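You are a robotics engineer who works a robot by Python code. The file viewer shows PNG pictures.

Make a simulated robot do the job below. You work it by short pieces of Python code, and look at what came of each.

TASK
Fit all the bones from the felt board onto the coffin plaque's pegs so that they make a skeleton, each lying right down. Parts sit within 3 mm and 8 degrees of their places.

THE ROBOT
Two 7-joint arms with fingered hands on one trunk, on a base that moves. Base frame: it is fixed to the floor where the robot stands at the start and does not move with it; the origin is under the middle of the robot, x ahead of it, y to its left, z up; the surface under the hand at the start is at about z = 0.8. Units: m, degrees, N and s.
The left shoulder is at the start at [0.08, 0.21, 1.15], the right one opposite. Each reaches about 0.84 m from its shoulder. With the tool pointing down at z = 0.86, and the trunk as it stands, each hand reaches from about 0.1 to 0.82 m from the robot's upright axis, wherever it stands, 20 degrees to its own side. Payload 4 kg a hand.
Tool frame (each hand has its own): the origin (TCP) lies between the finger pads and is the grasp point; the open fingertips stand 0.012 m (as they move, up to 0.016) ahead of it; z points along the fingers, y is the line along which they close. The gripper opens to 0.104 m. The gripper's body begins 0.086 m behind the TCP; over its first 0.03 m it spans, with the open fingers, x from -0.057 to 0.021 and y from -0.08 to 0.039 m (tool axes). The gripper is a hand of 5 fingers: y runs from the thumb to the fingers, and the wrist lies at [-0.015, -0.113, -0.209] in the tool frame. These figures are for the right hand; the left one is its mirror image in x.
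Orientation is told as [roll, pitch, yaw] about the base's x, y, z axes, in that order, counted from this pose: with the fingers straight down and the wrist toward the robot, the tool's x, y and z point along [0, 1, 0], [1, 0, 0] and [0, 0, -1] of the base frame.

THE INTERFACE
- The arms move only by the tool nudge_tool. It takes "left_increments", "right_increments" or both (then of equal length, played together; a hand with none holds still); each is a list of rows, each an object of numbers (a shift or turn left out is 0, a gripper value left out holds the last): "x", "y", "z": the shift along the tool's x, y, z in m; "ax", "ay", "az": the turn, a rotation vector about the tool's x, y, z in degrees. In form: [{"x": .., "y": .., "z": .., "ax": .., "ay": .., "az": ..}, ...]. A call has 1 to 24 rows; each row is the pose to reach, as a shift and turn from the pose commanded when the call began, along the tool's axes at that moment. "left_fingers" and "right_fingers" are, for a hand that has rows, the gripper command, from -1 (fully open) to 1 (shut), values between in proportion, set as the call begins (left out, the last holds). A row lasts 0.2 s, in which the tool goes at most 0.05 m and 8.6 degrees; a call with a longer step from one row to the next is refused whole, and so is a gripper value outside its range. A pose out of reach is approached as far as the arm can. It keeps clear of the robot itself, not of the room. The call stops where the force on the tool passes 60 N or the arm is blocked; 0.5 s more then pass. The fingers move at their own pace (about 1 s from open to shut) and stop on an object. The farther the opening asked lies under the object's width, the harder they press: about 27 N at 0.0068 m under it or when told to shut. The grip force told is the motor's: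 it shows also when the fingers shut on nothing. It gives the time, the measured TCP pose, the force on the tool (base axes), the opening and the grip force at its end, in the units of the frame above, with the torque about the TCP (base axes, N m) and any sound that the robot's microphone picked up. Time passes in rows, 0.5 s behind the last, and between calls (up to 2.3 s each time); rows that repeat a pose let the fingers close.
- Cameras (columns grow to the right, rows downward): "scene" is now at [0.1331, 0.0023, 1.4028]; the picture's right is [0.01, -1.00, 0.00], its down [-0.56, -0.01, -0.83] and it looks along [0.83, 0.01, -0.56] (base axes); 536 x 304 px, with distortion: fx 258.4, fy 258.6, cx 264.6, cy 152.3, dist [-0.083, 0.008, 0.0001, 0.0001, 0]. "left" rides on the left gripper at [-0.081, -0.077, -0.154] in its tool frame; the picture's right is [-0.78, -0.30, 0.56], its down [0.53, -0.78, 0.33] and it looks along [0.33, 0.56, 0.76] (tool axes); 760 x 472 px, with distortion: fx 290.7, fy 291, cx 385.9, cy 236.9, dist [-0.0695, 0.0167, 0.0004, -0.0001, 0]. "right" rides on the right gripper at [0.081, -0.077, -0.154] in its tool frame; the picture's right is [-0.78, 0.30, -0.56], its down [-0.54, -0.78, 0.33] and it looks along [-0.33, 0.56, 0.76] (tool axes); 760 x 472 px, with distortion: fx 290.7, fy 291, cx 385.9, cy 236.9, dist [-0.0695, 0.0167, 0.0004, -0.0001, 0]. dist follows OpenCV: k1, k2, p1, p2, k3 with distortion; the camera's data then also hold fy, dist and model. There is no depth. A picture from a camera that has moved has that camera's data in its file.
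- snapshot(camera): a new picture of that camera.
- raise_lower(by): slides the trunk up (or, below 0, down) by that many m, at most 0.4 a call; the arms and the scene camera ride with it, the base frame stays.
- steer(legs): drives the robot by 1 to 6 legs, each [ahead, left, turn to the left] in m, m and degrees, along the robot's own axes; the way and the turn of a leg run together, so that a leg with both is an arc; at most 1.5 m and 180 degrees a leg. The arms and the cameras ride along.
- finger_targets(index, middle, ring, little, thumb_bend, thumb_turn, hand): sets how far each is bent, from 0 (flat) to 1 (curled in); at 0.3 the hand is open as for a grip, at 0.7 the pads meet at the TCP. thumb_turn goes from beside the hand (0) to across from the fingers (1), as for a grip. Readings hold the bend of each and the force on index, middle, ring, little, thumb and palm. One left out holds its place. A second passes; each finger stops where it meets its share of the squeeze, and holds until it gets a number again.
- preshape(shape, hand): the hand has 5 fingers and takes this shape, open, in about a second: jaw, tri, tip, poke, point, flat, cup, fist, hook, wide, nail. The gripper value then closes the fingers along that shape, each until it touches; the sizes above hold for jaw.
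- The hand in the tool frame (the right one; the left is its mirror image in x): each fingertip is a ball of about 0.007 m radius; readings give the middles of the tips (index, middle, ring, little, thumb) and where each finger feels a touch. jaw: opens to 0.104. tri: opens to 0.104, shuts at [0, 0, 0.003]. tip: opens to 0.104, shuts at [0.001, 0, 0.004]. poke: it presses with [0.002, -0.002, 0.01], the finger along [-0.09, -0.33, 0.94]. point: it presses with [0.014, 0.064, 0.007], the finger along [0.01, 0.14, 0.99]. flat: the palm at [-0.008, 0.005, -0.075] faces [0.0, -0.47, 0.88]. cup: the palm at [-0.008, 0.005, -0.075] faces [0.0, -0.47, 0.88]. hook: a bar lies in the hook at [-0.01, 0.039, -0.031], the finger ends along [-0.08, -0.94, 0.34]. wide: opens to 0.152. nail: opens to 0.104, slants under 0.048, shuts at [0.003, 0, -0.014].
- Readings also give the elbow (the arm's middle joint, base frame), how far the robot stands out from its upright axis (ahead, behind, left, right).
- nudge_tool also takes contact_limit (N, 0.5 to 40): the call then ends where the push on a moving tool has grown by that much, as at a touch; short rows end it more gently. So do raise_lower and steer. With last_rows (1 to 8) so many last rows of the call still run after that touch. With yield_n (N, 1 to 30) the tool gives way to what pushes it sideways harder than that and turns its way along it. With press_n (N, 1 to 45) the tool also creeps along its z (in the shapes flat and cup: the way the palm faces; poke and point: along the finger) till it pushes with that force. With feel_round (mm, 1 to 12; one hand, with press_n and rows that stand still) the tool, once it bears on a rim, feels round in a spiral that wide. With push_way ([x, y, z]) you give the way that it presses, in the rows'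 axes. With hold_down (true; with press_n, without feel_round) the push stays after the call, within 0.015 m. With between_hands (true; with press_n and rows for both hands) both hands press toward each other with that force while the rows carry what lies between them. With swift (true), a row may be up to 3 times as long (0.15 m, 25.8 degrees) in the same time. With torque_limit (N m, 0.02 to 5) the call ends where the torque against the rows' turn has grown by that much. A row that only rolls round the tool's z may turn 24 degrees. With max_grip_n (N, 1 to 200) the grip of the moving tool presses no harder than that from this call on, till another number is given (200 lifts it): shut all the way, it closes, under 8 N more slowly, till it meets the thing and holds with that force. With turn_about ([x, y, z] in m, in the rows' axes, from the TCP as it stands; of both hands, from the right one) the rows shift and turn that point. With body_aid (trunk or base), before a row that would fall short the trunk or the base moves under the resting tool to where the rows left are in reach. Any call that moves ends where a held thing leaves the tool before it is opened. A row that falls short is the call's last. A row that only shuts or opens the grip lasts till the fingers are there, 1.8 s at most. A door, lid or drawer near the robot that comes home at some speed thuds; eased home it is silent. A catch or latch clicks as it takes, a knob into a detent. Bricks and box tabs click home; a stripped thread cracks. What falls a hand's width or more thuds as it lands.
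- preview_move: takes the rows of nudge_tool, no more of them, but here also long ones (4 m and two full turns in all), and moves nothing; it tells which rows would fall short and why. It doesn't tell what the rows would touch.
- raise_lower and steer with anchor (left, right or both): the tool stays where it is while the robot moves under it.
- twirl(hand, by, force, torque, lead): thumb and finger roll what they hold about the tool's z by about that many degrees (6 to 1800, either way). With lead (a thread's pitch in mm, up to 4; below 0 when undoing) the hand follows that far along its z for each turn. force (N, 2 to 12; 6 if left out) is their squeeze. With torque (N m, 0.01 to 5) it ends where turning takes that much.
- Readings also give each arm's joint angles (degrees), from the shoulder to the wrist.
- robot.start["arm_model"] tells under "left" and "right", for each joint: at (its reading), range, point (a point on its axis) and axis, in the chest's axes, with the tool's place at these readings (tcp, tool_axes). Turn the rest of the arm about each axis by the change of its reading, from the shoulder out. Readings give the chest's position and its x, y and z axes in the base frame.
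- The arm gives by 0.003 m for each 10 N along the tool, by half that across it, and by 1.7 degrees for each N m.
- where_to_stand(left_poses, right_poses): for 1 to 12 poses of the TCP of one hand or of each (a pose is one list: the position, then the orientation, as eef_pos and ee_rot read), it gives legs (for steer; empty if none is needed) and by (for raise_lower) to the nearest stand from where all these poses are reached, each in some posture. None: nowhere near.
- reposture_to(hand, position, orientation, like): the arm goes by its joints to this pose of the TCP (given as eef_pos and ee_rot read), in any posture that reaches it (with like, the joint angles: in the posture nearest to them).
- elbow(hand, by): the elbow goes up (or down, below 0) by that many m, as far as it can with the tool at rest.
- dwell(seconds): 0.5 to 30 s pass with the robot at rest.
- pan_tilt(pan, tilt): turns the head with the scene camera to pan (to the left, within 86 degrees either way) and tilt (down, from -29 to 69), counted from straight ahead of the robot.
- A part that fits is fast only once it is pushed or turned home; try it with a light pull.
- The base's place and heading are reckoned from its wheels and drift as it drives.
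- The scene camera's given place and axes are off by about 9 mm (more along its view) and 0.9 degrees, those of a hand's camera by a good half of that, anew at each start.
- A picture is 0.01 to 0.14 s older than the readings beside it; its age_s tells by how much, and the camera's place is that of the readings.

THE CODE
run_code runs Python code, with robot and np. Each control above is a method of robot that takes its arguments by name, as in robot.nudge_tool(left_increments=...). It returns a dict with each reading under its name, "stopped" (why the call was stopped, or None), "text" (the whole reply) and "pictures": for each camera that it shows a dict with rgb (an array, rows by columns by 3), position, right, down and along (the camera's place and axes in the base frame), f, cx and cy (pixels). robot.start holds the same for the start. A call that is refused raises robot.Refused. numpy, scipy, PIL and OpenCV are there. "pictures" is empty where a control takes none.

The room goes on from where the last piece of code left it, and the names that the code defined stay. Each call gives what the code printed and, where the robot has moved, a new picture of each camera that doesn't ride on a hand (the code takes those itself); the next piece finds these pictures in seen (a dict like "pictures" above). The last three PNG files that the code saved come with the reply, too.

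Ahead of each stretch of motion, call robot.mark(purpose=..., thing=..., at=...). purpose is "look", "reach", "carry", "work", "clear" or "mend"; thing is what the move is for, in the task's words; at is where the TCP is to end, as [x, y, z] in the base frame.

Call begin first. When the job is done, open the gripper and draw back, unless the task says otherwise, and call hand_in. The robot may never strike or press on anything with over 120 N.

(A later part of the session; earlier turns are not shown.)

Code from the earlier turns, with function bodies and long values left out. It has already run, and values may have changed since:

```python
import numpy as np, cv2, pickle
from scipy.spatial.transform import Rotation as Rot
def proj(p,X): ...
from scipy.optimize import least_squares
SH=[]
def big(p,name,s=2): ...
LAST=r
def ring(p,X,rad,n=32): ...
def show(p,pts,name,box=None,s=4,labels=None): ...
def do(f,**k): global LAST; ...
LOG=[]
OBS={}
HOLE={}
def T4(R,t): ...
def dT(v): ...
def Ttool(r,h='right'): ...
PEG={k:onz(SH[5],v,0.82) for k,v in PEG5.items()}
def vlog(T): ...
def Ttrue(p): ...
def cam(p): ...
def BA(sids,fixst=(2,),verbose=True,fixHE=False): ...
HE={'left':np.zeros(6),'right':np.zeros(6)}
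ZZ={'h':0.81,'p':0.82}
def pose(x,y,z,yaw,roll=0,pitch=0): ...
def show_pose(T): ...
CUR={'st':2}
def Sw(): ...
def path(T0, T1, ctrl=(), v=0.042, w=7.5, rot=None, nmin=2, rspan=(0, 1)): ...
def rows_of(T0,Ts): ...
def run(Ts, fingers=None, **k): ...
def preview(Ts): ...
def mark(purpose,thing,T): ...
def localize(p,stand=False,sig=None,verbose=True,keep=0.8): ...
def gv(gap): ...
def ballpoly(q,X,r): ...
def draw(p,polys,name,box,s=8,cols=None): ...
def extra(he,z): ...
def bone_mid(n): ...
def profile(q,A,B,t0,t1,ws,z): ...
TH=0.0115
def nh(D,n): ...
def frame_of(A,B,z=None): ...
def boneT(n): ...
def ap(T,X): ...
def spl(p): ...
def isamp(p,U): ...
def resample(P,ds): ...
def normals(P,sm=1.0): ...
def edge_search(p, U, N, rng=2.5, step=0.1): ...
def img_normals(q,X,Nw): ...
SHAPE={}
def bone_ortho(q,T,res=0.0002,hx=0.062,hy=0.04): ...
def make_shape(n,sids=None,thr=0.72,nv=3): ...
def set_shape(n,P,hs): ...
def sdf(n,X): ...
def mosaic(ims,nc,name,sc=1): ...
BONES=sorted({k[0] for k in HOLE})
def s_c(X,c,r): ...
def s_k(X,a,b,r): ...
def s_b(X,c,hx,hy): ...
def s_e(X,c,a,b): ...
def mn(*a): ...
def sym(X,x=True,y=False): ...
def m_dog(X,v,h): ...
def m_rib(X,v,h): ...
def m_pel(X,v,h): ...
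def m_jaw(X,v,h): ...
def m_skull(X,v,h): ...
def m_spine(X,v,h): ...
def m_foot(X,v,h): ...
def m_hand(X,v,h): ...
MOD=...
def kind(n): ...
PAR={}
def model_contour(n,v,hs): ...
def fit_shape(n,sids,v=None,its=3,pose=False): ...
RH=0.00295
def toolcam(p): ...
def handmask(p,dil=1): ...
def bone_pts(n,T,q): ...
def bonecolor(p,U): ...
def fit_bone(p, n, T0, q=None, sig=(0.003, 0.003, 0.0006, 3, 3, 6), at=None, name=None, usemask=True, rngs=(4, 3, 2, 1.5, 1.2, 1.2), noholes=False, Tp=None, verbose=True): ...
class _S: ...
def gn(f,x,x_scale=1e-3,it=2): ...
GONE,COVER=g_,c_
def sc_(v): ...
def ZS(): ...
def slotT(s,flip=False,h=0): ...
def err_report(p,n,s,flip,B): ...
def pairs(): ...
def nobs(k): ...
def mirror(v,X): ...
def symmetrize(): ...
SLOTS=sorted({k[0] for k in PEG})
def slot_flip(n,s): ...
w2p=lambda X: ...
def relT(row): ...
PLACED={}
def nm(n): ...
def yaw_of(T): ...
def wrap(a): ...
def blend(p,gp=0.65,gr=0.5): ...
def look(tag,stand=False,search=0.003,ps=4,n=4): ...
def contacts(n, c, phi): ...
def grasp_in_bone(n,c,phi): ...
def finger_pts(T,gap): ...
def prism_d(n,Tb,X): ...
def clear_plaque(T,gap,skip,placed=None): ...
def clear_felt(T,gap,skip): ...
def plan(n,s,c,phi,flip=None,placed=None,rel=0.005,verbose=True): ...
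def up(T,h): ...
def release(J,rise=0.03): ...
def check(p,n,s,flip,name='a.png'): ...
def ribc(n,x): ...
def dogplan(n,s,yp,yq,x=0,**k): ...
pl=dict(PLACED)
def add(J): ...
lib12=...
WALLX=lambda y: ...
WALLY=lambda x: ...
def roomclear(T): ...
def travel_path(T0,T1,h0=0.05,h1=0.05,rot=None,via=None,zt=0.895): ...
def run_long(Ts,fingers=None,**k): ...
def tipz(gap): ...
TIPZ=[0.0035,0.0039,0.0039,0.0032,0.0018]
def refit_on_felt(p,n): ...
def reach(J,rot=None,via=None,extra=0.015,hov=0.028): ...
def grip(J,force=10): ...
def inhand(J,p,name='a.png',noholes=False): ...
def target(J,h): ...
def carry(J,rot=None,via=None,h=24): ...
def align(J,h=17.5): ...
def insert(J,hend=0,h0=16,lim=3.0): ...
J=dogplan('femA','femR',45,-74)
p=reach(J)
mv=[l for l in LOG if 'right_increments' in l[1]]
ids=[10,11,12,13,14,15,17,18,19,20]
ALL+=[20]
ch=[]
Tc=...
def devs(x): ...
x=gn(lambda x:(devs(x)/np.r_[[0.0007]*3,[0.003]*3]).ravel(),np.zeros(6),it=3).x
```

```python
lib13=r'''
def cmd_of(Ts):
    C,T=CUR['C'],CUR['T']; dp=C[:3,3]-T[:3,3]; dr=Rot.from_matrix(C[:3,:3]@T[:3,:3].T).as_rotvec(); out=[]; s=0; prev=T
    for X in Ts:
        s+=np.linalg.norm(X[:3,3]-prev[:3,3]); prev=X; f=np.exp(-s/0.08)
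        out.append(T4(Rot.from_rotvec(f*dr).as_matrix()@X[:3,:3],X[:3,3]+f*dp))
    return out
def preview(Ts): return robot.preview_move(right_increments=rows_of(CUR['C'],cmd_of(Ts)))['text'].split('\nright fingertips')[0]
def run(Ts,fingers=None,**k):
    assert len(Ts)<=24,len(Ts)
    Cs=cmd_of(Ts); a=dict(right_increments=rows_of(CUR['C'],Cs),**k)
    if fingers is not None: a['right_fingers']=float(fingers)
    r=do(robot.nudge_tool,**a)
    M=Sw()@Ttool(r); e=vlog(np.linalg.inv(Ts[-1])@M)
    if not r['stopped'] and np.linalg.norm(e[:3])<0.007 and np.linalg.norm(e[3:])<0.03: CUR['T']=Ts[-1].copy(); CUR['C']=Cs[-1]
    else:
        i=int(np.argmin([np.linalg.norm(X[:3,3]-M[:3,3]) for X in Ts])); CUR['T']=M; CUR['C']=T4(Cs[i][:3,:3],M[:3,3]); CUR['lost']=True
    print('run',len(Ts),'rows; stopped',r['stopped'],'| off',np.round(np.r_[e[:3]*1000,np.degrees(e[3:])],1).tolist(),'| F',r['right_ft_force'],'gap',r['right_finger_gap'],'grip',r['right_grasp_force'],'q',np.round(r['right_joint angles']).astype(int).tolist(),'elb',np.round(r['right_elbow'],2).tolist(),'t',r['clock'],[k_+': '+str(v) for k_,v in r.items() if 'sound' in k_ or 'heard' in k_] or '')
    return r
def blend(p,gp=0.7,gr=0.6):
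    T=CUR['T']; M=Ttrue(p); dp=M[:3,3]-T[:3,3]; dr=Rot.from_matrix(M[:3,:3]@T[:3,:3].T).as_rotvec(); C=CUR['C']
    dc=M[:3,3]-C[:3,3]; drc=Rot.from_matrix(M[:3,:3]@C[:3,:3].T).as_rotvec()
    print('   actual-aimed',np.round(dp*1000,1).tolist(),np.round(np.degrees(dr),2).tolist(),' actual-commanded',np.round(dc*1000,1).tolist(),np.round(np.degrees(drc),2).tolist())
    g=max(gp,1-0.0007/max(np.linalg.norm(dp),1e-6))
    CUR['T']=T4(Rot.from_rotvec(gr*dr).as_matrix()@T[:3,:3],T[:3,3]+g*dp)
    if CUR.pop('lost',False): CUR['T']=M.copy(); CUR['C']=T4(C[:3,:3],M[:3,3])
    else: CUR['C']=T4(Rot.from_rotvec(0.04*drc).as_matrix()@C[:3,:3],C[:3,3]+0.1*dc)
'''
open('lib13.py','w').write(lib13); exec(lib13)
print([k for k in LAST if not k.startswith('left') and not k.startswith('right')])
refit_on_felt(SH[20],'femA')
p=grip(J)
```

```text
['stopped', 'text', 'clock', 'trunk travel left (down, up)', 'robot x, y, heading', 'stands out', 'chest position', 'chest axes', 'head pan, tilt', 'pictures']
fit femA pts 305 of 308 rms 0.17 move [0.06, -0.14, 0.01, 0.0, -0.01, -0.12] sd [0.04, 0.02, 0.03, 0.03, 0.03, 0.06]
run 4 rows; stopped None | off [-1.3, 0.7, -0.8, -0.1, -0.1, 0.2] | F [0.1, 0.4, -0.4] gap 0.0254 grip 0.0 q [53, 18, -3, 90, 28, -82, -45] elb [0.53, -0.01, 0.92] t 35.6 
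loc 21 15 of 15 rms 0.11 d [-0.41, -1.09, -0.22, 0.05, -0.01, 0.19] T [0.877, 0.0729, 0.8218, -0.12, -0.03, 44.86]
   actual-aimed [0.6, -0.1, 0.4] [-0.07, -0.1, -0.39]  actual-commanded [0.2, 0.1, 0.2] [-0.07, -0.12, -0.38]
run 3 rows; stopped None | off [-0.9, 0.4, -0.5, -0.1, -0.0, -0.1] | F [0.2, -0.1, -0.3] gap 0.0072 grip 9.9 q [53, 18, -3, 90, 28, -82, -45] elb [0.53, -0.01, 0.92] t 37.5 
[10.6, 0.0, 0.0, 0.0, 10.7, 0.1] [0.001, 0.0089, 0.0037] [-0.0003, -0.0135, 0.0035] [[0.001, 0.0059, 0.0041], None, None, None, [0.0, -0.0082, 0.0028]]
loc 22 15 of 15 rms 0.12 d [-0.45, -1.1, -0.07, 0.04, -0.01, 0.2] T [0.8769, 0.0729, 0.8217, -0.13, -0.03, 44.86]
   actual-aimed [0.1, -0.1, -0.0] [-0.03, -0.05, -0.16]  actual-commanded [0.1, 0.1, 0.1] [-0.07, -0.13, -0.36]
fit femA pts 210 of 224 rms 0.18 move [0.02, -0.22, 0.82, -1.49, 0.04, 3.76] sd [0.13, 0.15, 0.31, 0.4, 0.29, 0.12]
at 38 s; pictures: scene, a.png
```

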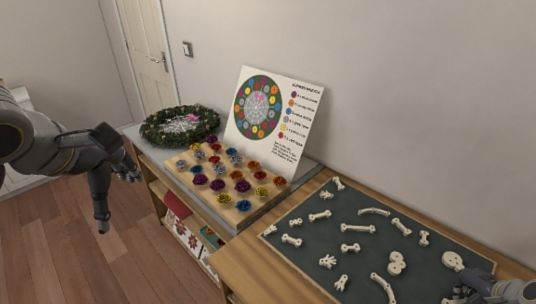

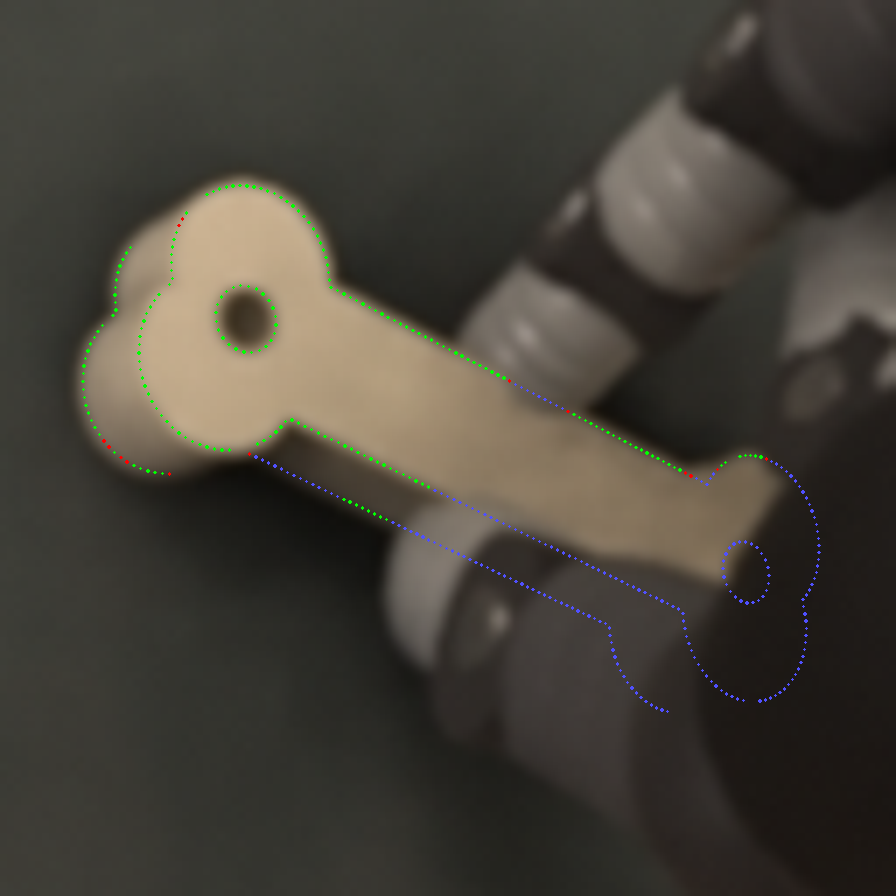

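```python
e=carry(J); print(LAST['right_fingertips'][0],LAST['right_fingertips'][4]); show(SH[-1],list(OBS[SH[-1]['id']].values()),'right.png',s=2)
```

```text
run 18 rows; stopped None | off [-0.8, 0.0, -0.1, 0.1, -0.1, 0.1] | F [-1.0, -0.7, 0.5] gap 0.0068 grip 9.6 q [67, 16, 16, 100, -29, -85, 37] elb [0.52, -0.02, 0.91] t 41.5 
loc 23 26 of 26 rms 0.27 d [0.44, 0.51, -0.23, -0.03, -0.04, -0.12] T [0.7661, -0.2864, 0.8536, -0.17, -1.4, -77.65]
   actual-aimed [-0.1, 0.2, 0.0] [0.1, 0.09, -0.02]  actual-commanded [-0.0, 0.2, 0.0] [0.1, 0.09, -0.02]
fit femA pts 230 of 237 rms 0.18 move [-0.63, -0.18, 0.6, -0.74, 0.29, -1.89] sd [0.13, 0.13, 0.27, 0.37, 0.28, 0.13]
hole bottoms - pegs (dx,dy,height) [[0.73, -0.25, 24.76], [0.32, 1.67, 24.54]] tilt [ 0.  -0.9]
[0.0005, 0.0096, 0.004] [0.0003, -0.013, 0.0032]
at 41 s; pictures: scene, a.png, right.png
```

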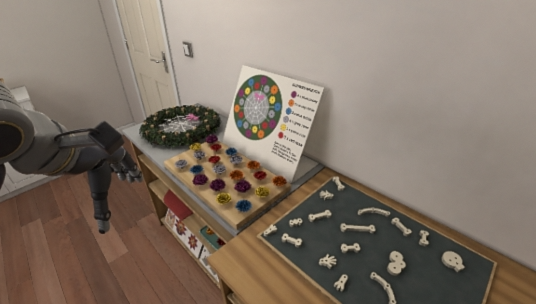

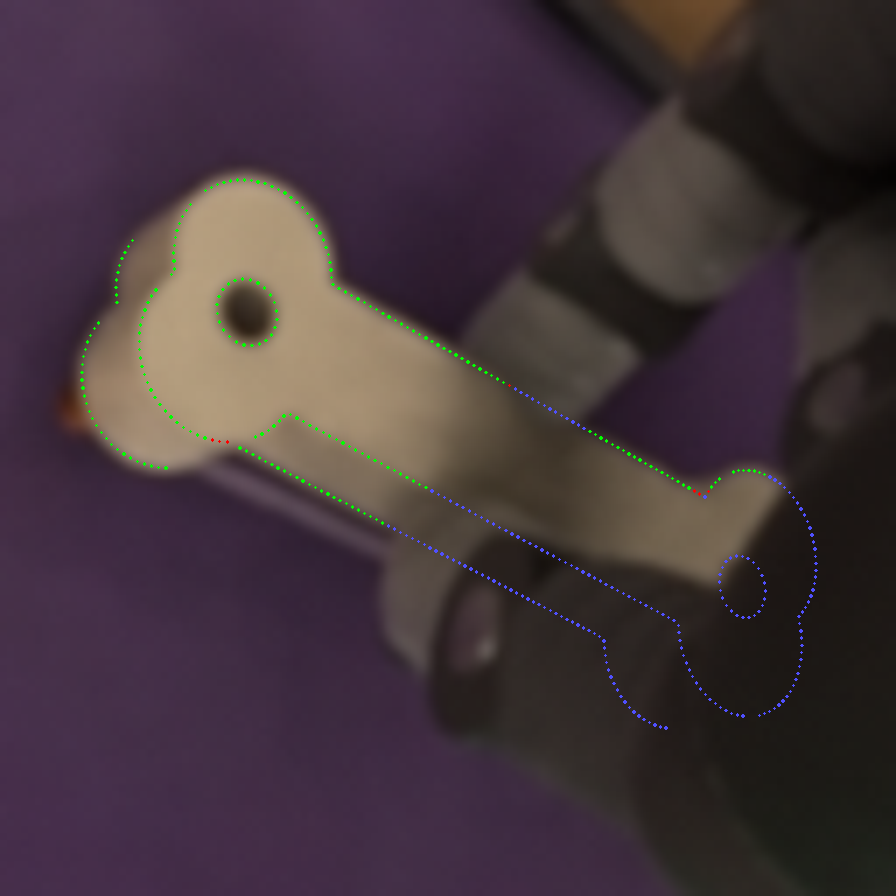

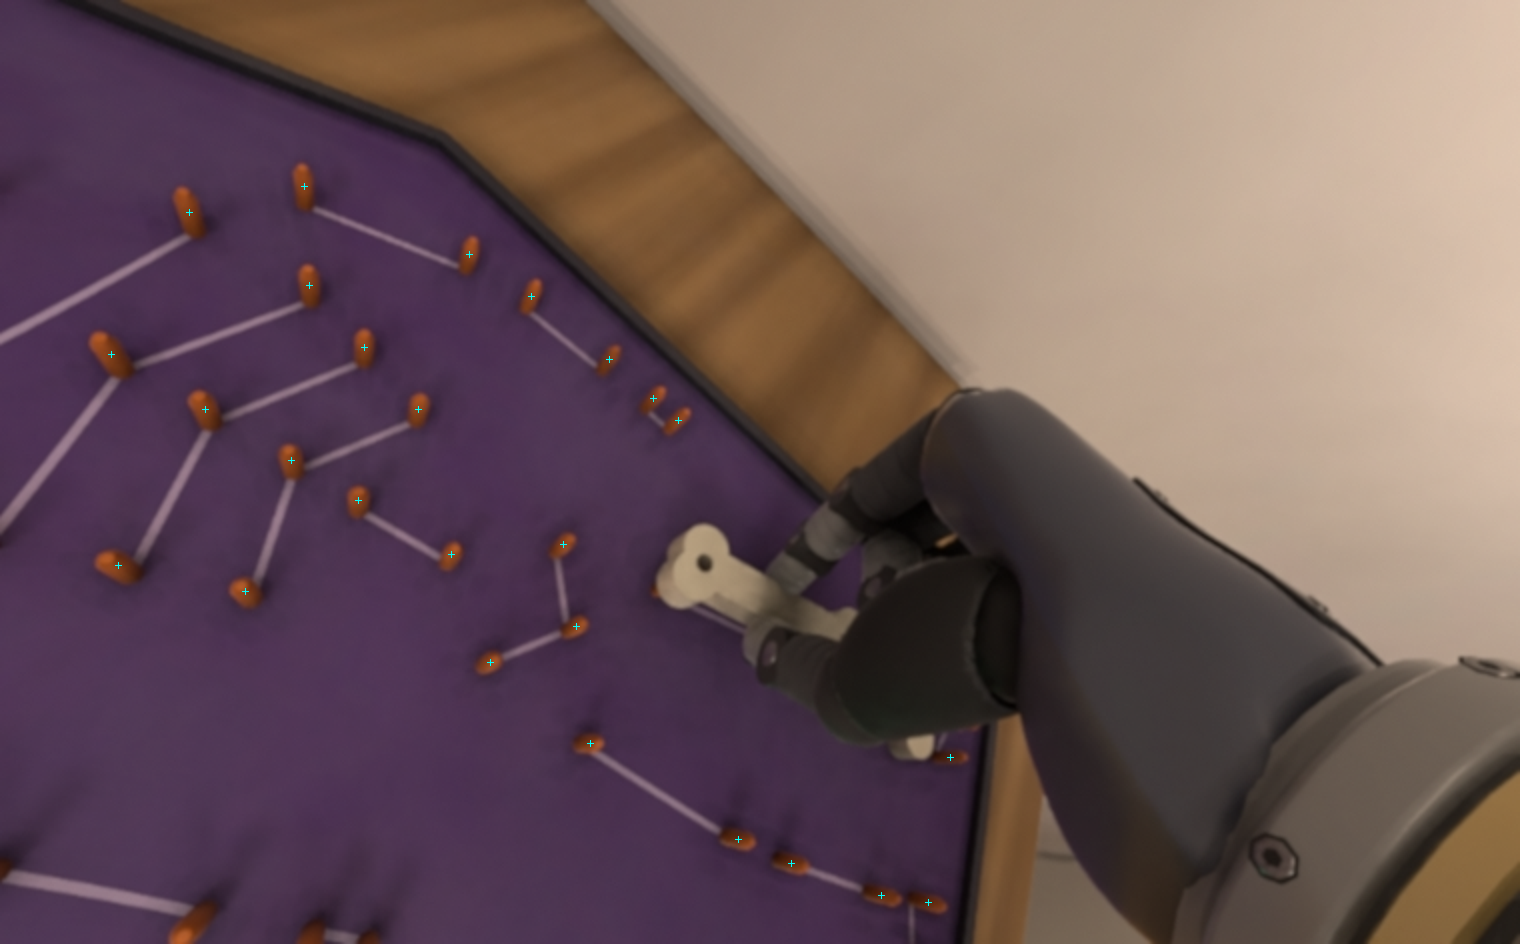

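```python
def rebuild(n,v=None):
    if v is not None: PAR[n]=np.array(v,float)
    hs=SHAPE[n]['holes']; P=model_contour(n,PAR[n],hs); set_shape(n,P,hs); SHAPE[n]['N']=normals(P,0.6)
for n in BONES:
    if kind(n)=='dog': rebuild(n,[1.02,4.6,7.6,{'fem':6.5,'for':4.35}.get(n[:3],5.42)])
rebuild('handB',PAR['handA'])
def update(*ids):
    for i in ids:
        if i not in ALL: ALL.append(i)
    keep={k:v.copy() for k,v in HOLE.items() if k[0] in GONE}
    BA(ALL,verbose=False); symmetrize(); print('z',round(ZZ['h'],4),round(ZZ['p'],4),'HE',np.round(HE['right']*np.r_[[1000]*3,[57.3]*3],2).tolist())
    for i in ids: localize(SH[i])
update(23)
e=inhand(J,SH[23]); print({n:round(2000*SHAPE[n]['holes'][-1][0],2) for n in BONES}); print({s:round(1000*np.linalg.norm(PEG[(s,0)]-PEG[(s,nh(PEG,s)-1)]),2) for s in SLOTS})
e=align(J)
if np.abs(e[:,:2]).max()<0.9: e=insert(J)
```

```text
z 0.8204 0.8261 HE [-2.18, -5.89, -1.04, 0.35, -0.61, -0.25]
loc 23 26 of 26 rms 0.22 d [0.35, 0.4, -0.24, -0.03, -0.05, -0.1] T [0.7659, -0.2863, 0.8536, -0.19, -1.4, -77.67]
fit femA pts 226 of 234 rms 0.16 move [-0.07, -0.08, 0.16, 0.13, 0.05, 0.06] sd [0.11, 0.13, 0.25, 0.37, 0.26, 0.12]
hole bottoms - pegs (dx,dy,height) [[0.8, -0.17, 24.94], [0.39, 1.66, 24.67]] tilt [-0.1 -0.8]
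{'collar': np.float64(88.34), 'femA': np.float64(58.29), 'femB': np.float64(58.25), 'footA': np.float64(17.04), 'footB': np.float64(17.04), 'foreA': np.float64(35.14), 'foreB': np.float64(35.2), 'handA': np.float64(12.06), 'handB': np.float64(12.09), 'humA': np.float64(50.22), 'humB': np.float64(50.32), 'jaw': np.float64(39.89), 'pelvis': np.float64(40.25), 'rib1': np.float64(92.33), 'rib2': np.float64(78.24), 'rib3': np.float64(64.25), 'shinA': np.float64(42.26), 'shinB': np.float64(42.17), 'skull': np.float64(22.13), 'spine': np.float64(28.05)}
{'collar': np.float64(88.02), 'femL': np.float64(58.38), 'femR': np.float64(58.38), 'footL': np.float64(17.1), 'footR': np.float64(17.1), 'foreL': np.float64(35.12), 'foreR': np.float64(35.12), 'handL': np.float64(12.2), 'handR': np.float64(12.2), 'humL': np.float64(50.13), 'humR': np.float64(50.13), 'jaw': np.float64(39.82), 'pelvis': np.float64(40.14), 'rib1': np.float64(92.18), 'rib2': np.float64(78.34), 'rib3': np.float64(64.23), 'shinL': np.float64(42.1), 'shinR': np.float64(42.1), 'skull': np.float64(22.83), 'spine': np.float64(28.09)}
run 2 rows; stopped None | off [0.3, 0.0, 0.3, -0.2, -0.2, -0.0] | F [0.4, 0.1, -0.7] gap 0.0068 grip 10.6 q [67, 14, 16, 100, -28, -82, 36] elb [0.51, -0.01, 0.92] t 42.2 
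loc 24 27 of 27 rms 0.27 d [0.37, 0.86, -0.67, -0.05, -0.04, -0.05] T [0.7661, -0.2871, 0.8462, -0.63, -2.35, -75.8]
   actual-aimed [0.7, -0.2, -0.1] [-0.25, 0.16, 0.01]  actual-commanded [0.6, -0.1, -0.1] [-0.2, 0.2, -0.0]
fit femA pts 228 of 235 rms 0.16 move [0.08, 0.08, -0.17, 0.33, 0.18, 0.07] sd [0.11, 0.13, 0.25, 0.35, 0.25, 0.12]
hole bottoms - pegs (dx,dy,height) [[0.57, -0.35, 17.21], [0.69, -0.41, 17.25]] tilt [-0.1  0.5]
run 11 rows; stopped None | off [-1.1, 0.9, -2.5, -0.4, 0.4, -0.2] | F [-0.7, 1.4, 2.7] gap 0.0068 grip 10.2 q [67, 13, 16, 98, -28, -79, 37] elb [0.5, -0.01, 0.91] t 44.5 
[9.5, 0.0, 0.1, 0.0, 12.3, 0.0]
loc 25 26 of 26 rms 0.20 d [0.76, -0.0, 0.48, 0.09, -0.06, 0.04] T [0.7659, -0.2868, 0.8304, -0.23, -2.08, -75.81]
   actual-aimed [0.4, 0.1, 1.5] [-0.16, -0.43, 0.09]  actual-commanded [0.8, 0.1, 1.5] [-0.23, -0.33, 0.09]
fit femA pts 196 of 205 rms 0.14 move [-0.09, -0.14, 0.14, -0.33, 0.34, 0.36] sd [0.12, 0.12, 0.25, 0.31, 0.26, 0.12]
hole bottoms - pegs (dx,dy,height) [[0.49, 0.46, 1.99], [0.72, 0.05, 1.27]] tilt [-0.7 -0.3]
at 45 s; pictures: scene, a.png
```

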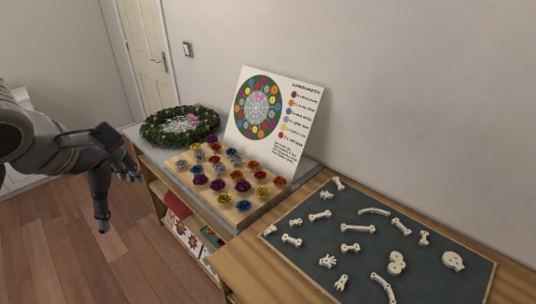

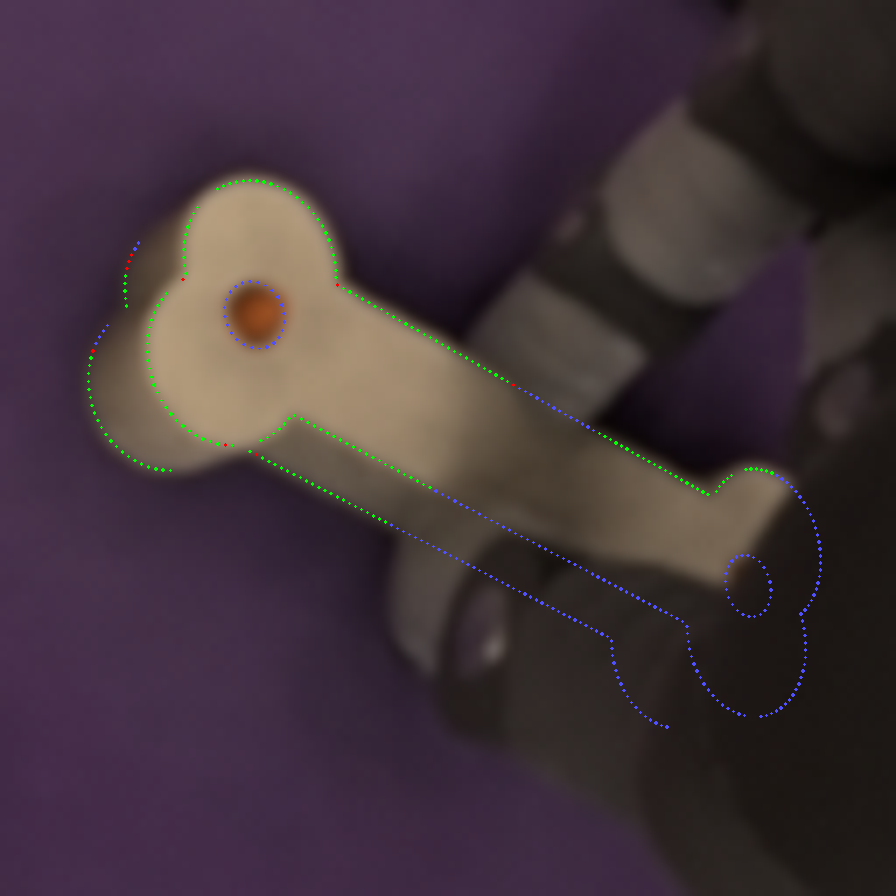

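```python
lib12=lib12.replace("    mark('work',nm(J['n']),target(J,hend))\n","    tp=np.array(LAST['right_fingertips'])[[0,4]]; low=(ap(target(J,0),tp)[:,2]-[0.007,0.0085]).min()-ZS(); hend=max(hend,0.3-low*1000); print('end height',round(hend,1))\n    mark('work',nm(J['n']),target(J,hend))\n")
open('lib12.py','w').write(lib12); exec(lib12)
p=release(J)
```

```text
run 5 rows; stopped None | off [-1.2, -0.1, -0.0, 0.1, 0.1, -0.0] | F [0.8, -0.8, -0.9] gap 0.0194 grip 0.1 q [67, 15, 16, 101, -28, -84, 34] elb [0.51, -0.02, 0.92] t 46.6 
loc 26 27 of 27 rms 0.20 d [-0.72, 0.23, -0.04, -0.16, -0.02, 0.02] T [0.7648, -0.287, 0.8599, -0.3, -2.11, -75.84]
   actual-aimed [-1.0, -0.2, -0.1] [-0.11, -0.12, 0.01]  actual-commanded [-0.6, -0.2, 0.5] [-0.21, -0.22, 0.04]
fit femA pts 267 of 271 rms 0.14 move [-0.41, -0.0, 1.49, -0.04, 0.64, 0.43] sd [0.12, 0.13, 0.3, 0.3, 0.23, 0.11]
hole bottoms - pegs (dx,dy,height) [[0.4, 0.36, 1.82], [0.63, -0.03, 1.17]] tilt [-0.6 -0.2]
at 47 s; pictures: scene, a.png
```

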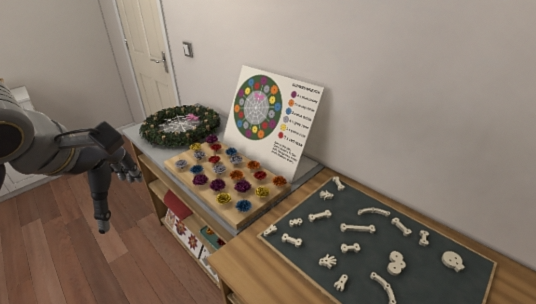

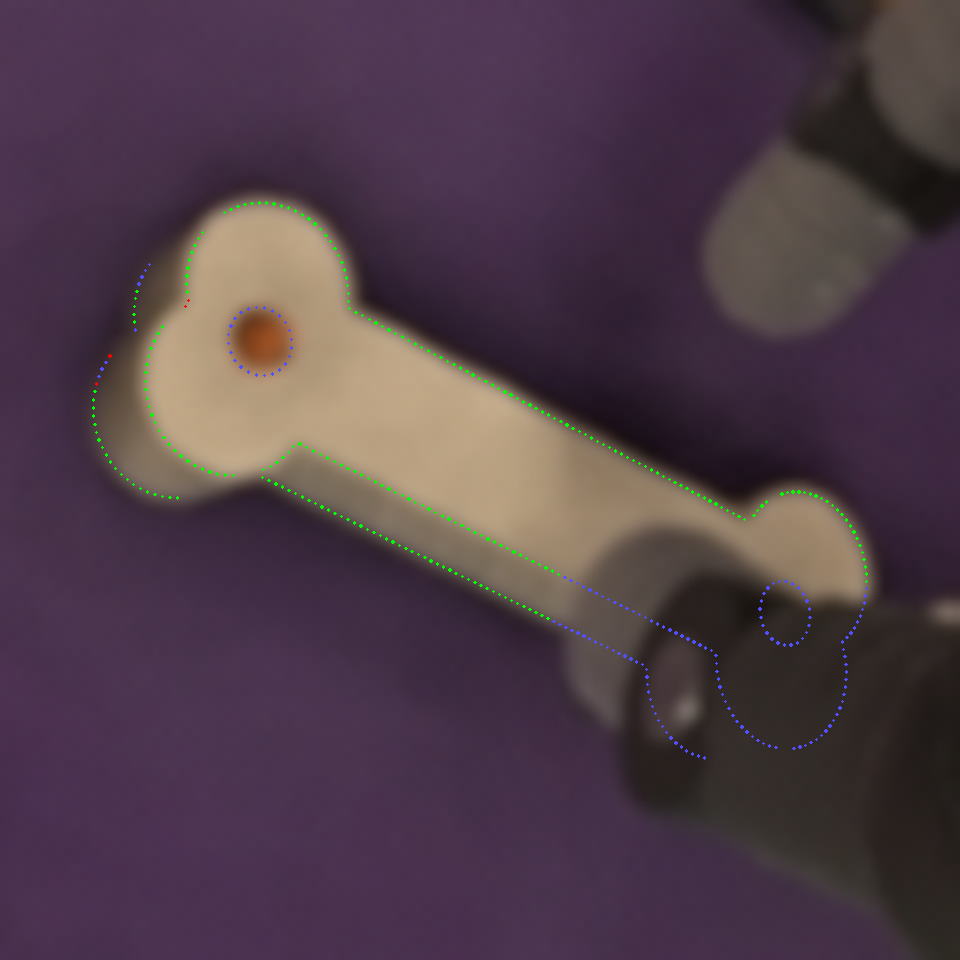

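```python
for s in (20,21):
    localize(SH[s],verbose=False)
    for nohole in (False,True): fit_bone(SH[s],'femA',boneT('femA'),q=cam(SH[s]),sig=(0.001,0.001,0.003,3,3,3),noholes=nohole,rngs=(3,2,1.5,1.2,1.2))
for s in (11,12): localize(SH[s],verbose=False); fit_bone(SH[s],'shinA',boneT('shinA'),q=cam(SH[s]),sig=(0.001,0.001,0.003,3,3,3),noholes=True,rngs=(3,2,1.5,1.2,1.2))
ims=[]
for s,k in [(19,('shinR',0)),(18,('shinR',0)),(26,('femR',0)),(25,('femR',0))]:
    q=cam(SH[s]); X=PEG[k]; c=np.round(proj(q,X+[0,0,0.003])).astype(int)
    ims.append(draw(q,[ring(q,np.r_[X[:2],ZS()+TH],RH),ring(q,np.r_[X[:2],ZS()+0.0155],0.0014)],None,(c[0]-16,c[1]-16,c[0]+16,c[1]+16),14))
mosaic(ims,4,'a.png')
for s in (26,):
    Tb=fit_bone(SH[s],'femA',slotT('femR',J['flip']),q=cam(SH[s]),sig=(0.001,0.001,0.00003,0.03,0.03,3),noholes=True,rngs=(3,2,1.5,1.2,1.2)); err_report(SH[s],'femA','femR',J['flip'],np.linalg.inv(Ttrue(SH[s]))@Tb)
print(LOG[-2][2]['text'])
```

```text
fit femA pts 295 of 308 rms 0.12 move [-0.39, -0.67, 1.26, -0.07, 0.54, 0.02] sd [0.11, 0.11, 0.27, 0.3, 0.2, 0.09]
fit femA pts 258 of 269 rms 0.11 move [-0.4, -0.67, 1.29, -0.12, 0.52, 0.03] sd [0.11, 0.11, 0.28, 0.31, 0.21, 0.1]
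fit femA pts 307 of 318 rms 0.13 move [-0.38, -0.62, 0.95, -0.38, 0.68, 0.08] sd [0.1, 0.11, 0.25, 0.23, 0.25, 0.12]
fit femA pts 283 of 294 rms 0.12 move [-0.39, -0.64, 0.98, -0.37, 0.69, 0.08] sd [0.1, 0.11, 0.25, 0.24, 0.27, 0.12]
fit shinA pts 241 of 245 rms 0.14 move [0.27, 0.26, -0.77, 0.44, -0.12, -0.16] sd [0.13, 0.13, 0.31, 0.34, 0.25, 0.12]
fit shinA pts 236 of 255 rms 0.16 move [0.38, 0.38, -0.8, 0.26, -0.09, -0.03] sd [0.12, 0.13, 0.27, 0.28, 0.27, 0.14]
fit femA pts 265 of 271 rms 0.18 move [0.11, 0.61, 0.01, 0.0, -0.0, 0.22] sd [0.05, 0.03, 0.03, 0.03, 0.03, 0.07]
hole bottoms - pegs (dx,dy,height) [[-0.01, -0.53, 0.01], [0.15, -0.71, 0.01]] tilt [0. 0.]
clock: 44.5
left_eef_pos: [0.3483, 0.5651, 1.1679]
left_ee_rot: [-0.1, 0.1, 47.5]
left_ft_force: [0.6, -0.1, -0.2]
left_torque: [0.0, -0.02, 0.01]
left_finger_gap: 0.1037
left_grasp_force: 0.1
left_shape: jaw
left_bend: [0.3, 0.3, 0.3, 0.3, 0.3, 0.97]
left_finger forces: [0.1, 0.0, 0.0, 0.1, 0.1, 0.0]
left_fingertips: [[-0.0057, 0.0585, 0.0028], [0.011, 0.0589, 0.0043], [0.0282, 0.0602, -0.0001], [0.0433, 0.0563, -0.0187], [0.0002, -0.0592, 0.0026]]
left_joint angles: [54.4, 83.1, -39.5, 114.5, 71.2, -115.3, 42.0]
left_elbow: [0.0701, 0.5676, 1.1602]
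right_eef_pos: [0.7646, -0.2879, 0.8315]
right_ee_rot: [-0.2, -2.2, -75.7]
right_ft_force: [-0.7, 1.4, 2.7]
right_torque: [0.04, -0.03, 0.04]
right_finger_gap: 0.0068
right_grasp_force: 10.2
right_shape: tip
right_bend: [0.67, 1.0, 1.0, 1.0, 0.66, 1.0]
right_finger forces: [9.5, 0.0, 0.1, 0.0, 12.3, 0.0]
right_fingertips: [[0.0005, 0.0096, 0.004], [-0.0092, -0.0016, -0.0577], [-0.0254, -0.0037, -0.0657], [-0.0371, -0.006, -0.0715], [0.0003, -0.013, 0.0032]]
right_touch: [[0.001, 0.0051, 0.0036], -, -, -, [0.0009, -0.0092, 0.005]]
right_joint angles: [67.0, 12.7, 15.9, 98.1, -27.9, -79.4, 37.4]
right_elbow: [0.5011, -0.0136, 0.9138]
right joints allow a turn about the tool's z of: [150.0, -150.0]
trunk travel left (down, up): [-0.585, 0.255]
robot x, y, heading: [0.2477, 0.0781, 47.7]
stands out: [0.502, 0.27, 0.536, 0.674]
chest position: [0.2462, 0.0846, 1.2098]
chest axes: [[0.6753, 0.7375, -0.0016], [-0.7375, 0.6753, -0.0002], [0.0009, 0.0013, 1.0]]
head pan, tilt: [0.8, 34.0]
at 47 s; pictures: a.png
```

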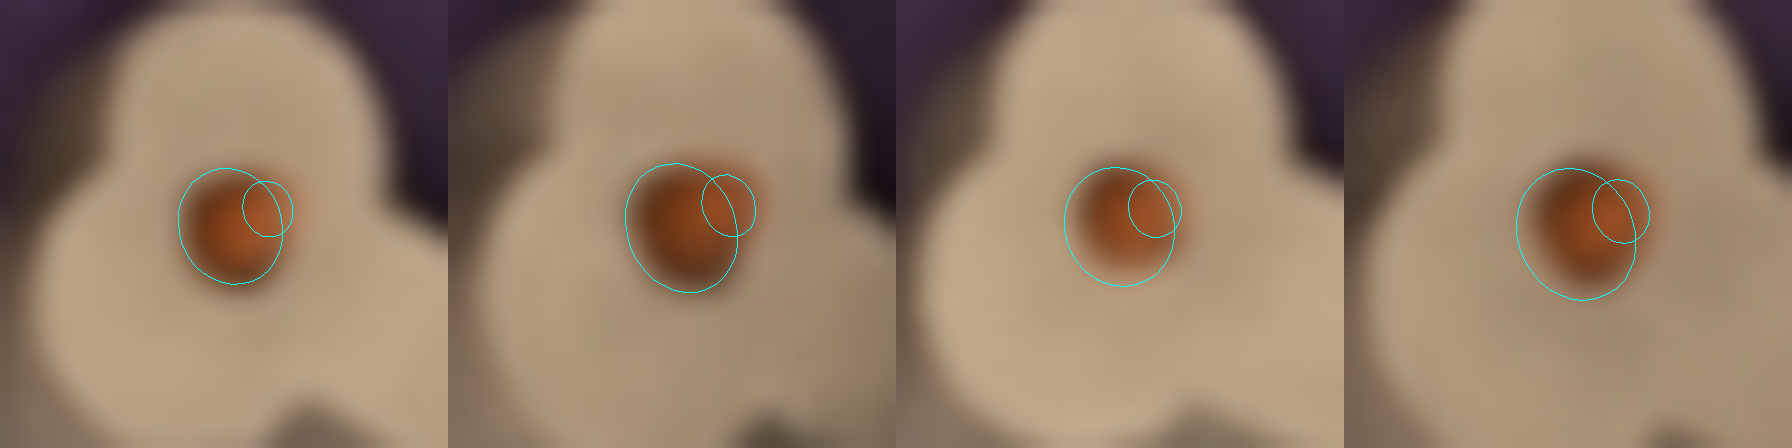

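```python
lib14=r'''
def refit_shape(n,sids,verbose=True):
    f=MOD[kind(n)][0]; hs=SHAPE[n]['holes']; v=PAR[n].copy(); vi=v.copy(); T0=boneT(n); x=np.zeros(3)
    mk=lambda x:T0@T4(Rot.from_rotvec([0,0,x[2]]).as_matrix(),[x[0],x[1],0])
    for it in range(3):
        T=mk(x); E=[];Wt=[];EH=[];WH=[];HI=[]
        for s in sids:
            q=cam(SH[s]); spl(q); X,NN,ty=bone_pts(n,T,q); k=ty!=1; X,NN,ty=X[k],NN[k],ty[k]; Xw=ap(T,X); Nw=NN@T[:3,:3].T
            U,nn,sc=img_normals(q,Xw,Nw); d,g,lv=edge_search(q,U,nn,2.0 if it==0 else 1.2); HM=handmask(SH[s],2); Ui=np.clip(np.round(U).astype(int),0,[759,471])
            w=np.clip(g/(lv+1e-3)/0.2,0,1)*(g/(lv+1e-3)>0.05)*~HM[Ui[:,1],Ui[:,0]]*bonecolor(q,U+(d[:,None]-1.5)*nn)*sc/1500*np.where(ty==3,0.7,1)
            Y=ap(np.linalg.inv(T0),Xw+(d/sc)[:,None]*Nw)[:,:2]*1000; h=ty==2
            E.append(Y[~h]);Wt.append(w[~h]);EH.append(Y[h]);WH.append(w[h]);HI.append(np.repeat(np.arange(len(hs)),24))
        E,Wt,EH,WH,HI=map(np.concatenate,(E,Wt,EH,WH,HI))
        def res(y):
            c,s_=np.cos(y[2]),np.sin(y[2]); loc=lambda Z:(Z-y[:2])@np.array([[c,-s_],[s_,c]])
            return np.r_[f(loc(E),y[4:],hs*1000)*Wt/0.12,(np.linalg.norm(loc(EH)-hs[HI]*1000,axis=1)-y[3])*WH/0.15,(y[4:]-vi)/0.4,(y[3]-2.95)/0.1]
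        y=least_squares(res,np.r_[x[:2]*1000,x[2],2.95,v],loss='cauchy').x; x=np.r_[y[:2]/1000,y[2]]; v=y[4:]; rebuild(n,v)
    T=mk(x)
    for i,h in enumerate(hs): HOLE[(n,i)]=ap(T,np.r_[h,0])
    if verbose: print('shape',n,np.round(v,2).tolist(),'hole r %.2f'%y[3],'shift',np.round(y[:2],2).tolist(),round(np.degrees(y[2]),2))
def refit_on_felt(p,n,more=()):
    Tb=fit_bone(p,n,boneT(n),q=cam(p),sig=(0.002,0.002,0.00003,0.03,0.03,3),rngs=(2.5,1.5,1.2),verbose=False)
    for i,h in enumerate(SHAPE[n]['holes']): HOLE[(n,i)]=np.r_[ap(Tb,np.r_[h,0])[:2],HOLE[(n,i)][2]]
    refit_shape(n,[p['id'],*more])
    fit_bone(p,n,boneT(n),q=cam(p),sig=(0.001,0.001,0.003,3,3,3),rngs=(2,1.5,1.2),name='a.png')
def inhand(J,p,name='a.png',noholes=False):
    J['B']=fit_bone(p,J['n'],J['B'],Tp=J['B0'],sig=(0.003,0.003,0.00025,3,3,6),name=name,at=np.r_[J['G'][:2,3],-0.003],noholes=noholes); return err_report(p,J['n'],J['s'],J['flip'],J['B'])
'''
open('lib14.py','w').write(lib14); exec(lib14)
lib12=lib12.replace("def refit_on_felt(","def refit_on_felt_old(").replace("def inhand(","def inhand_old(").replace("J['B']=fit_bone(p,n,B0,name='a.png',","J['B']=fit_bone(p,n,B0,sig=(0.003,0.003,0.00025,3,3,6),name='a.png',")
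open('lib12.py','w').write(lib12); exec(lib12)
refit_on_felt(SH[20],'femA',[21]); check(SH[26],'femA','femR',J['flip'])
refit_on_felt(SH[11],'shinA',[12]); localize(SH[19]); check(SH[19],'shinA','shinR',False)
for s in (22,23,24,25): inhand(J,SH[s],None,s==25)
```

```text
shape femA [1.0, 4.45, 7.82, 6.51] hole r 2.87 shift [-0.0, -0.02] -0.04
fit femA pts 301 of 307 rms 0.11 move [-0.11, -0.11, 0.3, -0.26, 0.19, 0.09] sd [0.11, 0.11, 0.27, 0.29, 0.19, 0.09]
fit femA pts 268 of 271 rms 0.12 move [-0.06, 0.35, 0.63, -0.25, 0.26, 0.25] sd [0.12, 0.13, 0.3, 0.29, 0.23, 0.11]
hole bottoms - pegs (dx,dy,height) [[0.11, -0.15, 0.77], [0.28, -0.37, 0.5]] tilt [-0.2 -0.3]
shape shinA [0.96, 4.49, 7.68, 5.4] hole r 3.00 shift [-0.05, 0.01] 0.08
fit shinA pts 290 of 291 rms 0.14 move [0.24, 0.21, -0.57, 0.3, -0.14, -0.1] sd [0.13, 0.13, 0.31, 0.32, 0.24, 0.11]
loc 19 20 of 20 rms 0.13 d [-0.6, 0.37, 0.32, 0.03, 0.07, -0.01] T [0.6962, -0.2999, 0.8607, -0.49, -2.66, -81.78]
fit shinA pts 215 of 218 rms 0.12 move [0.2, -0.43, 0.19, 0.15, 0.09, 0.11] sd [0.15, 0.16, 0.35, 0.34, 0.28, 0.14]
hole bottoms - pegs (dx,dy,height) [[-0.15, 0.42, 0.23], [-0.31, 0.32, 0.16]] tilt [-0.1  0.1]
fit femA pts 211 of 223 rms 0.15 move [0.37, 0.07, 0.19, -1.87, -0.27, 3.64] sd [0.09, 0.1, 0.2, 0.35, 0.27, 0.12]
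hole bottoms - pegs (dx,dy,height) [[58.78, 368.64, -8.57], [158.69, 346.9, -8.36]] tilt [1.1 1.6]
fit femA pts 230 of 235 rms 0.15 move [-0.05, 0.1, 0.29, -2.27, -0.15, 1.67] sd [0.09, 0.09, 0.19, 0.37, 0.27, 0.12]
hole bottoms - pegs (dx,dy,height) [[0.3, -1.04, 23.41], [-0.17, 1.05, 23.63]] tilt [ 0.4 -0.8]
fit femA pts 230 of 235 rms 0.15 move [0.0, 0.14, 0.19, -1.87, 0.02, 1.73] sd [0.09, 0.09, 0.19, 0.34, 0.25, 0.11]
hole bottoms - pegs (dx,dy,height) [[0.11, -1.25, 15.74], [0.15, -1.03, 16.29]] tilt [0.4 0.6]
fit femA pts 200 of 205 rms 0.15 move [-0.01, 0.04, 0.27, -2.08, 0.25, 2.06] sd [0.1, 0.09, 0.19, 0.32, 0.26, 0.11]
hole bottoms - pegs (dx,dy,height) [[-0.02, -0.51, 0.4], [0.12, -0.63, 0.3]] tilt [-0.1 -0.1]
at 47 s; pictures: a.png
```

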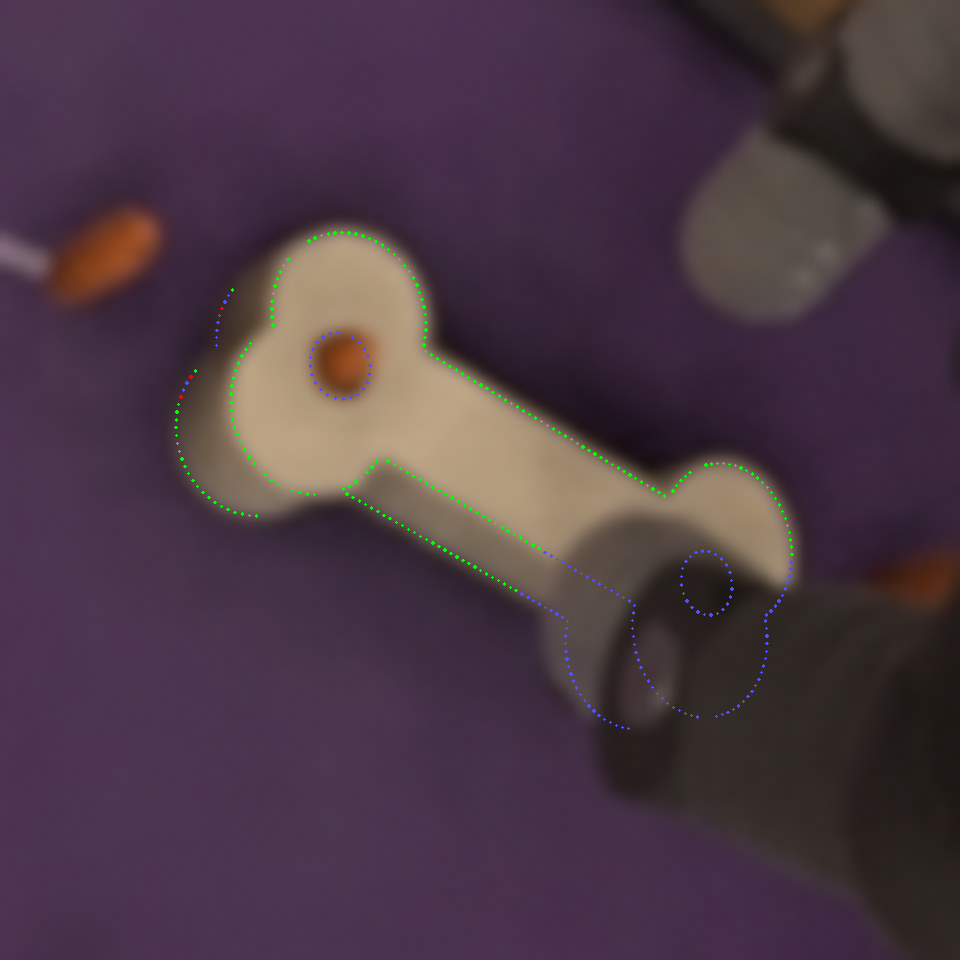

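```python
def ZS(): return ZZ['p']-0.0082
J=plan('pelvis','pelvis',(0,0),180)
p=reach(J,extra=0.013); big(p,'right.png')
```

```text
pelvis -> pelvis w 74.4 contact angles [-0.6, -0.4] pick [0.87  0.241] 19 place [ 0.825 -0.244] -79 felt (12.2, 'rib2') plaque (22.9, "peg('handL', 0)") hmin 0 com off [-2.  -0.6]
run 14 rows; stopped None | off [-1.7, 0.6, 1.0, -0.1, -0.2, -0.0] | F [-0.2, 0.6, -0.1] gap 0.0889 grip 0.1 q [29, 23, -17, 90, -3, -77, 16] elb [0.55, 0.03, 0.92] t 49.9 
[0.0003, 0.0501, 0.0041] [-0.0004, -0.0521, 0.003]
loc 27 16 of 16 rms 0.11 d [1.0, 0.45, -0.17, 0.06, 0.01, 0.02] T [0.8706, 0.241, 0.8487, -0.13, -0.05, 19.46]
   actual-aimed [0.8, 0.2, -0.7] [-0.1, -0.09, 0.01]  actual-commanded [0.8, 0.2, -0.7] [-0.1, -0.09, 0.01]
shape pelvis [20.06, -0.04, 16.96, 12.02, 13.95, -1.77] hole r 2.88 shift [-0.0, 0.04] -0.03
fit pelvis pts 450 of 453 rms 0.13 move [0.03, -0.03, 0.06, -0.07, -0.07, 0.01] sd [0.06, 0.08, 0.16, 0.18, 0.15, 0.09]
at 50 s; pictures: scene, a.png, right.png
```

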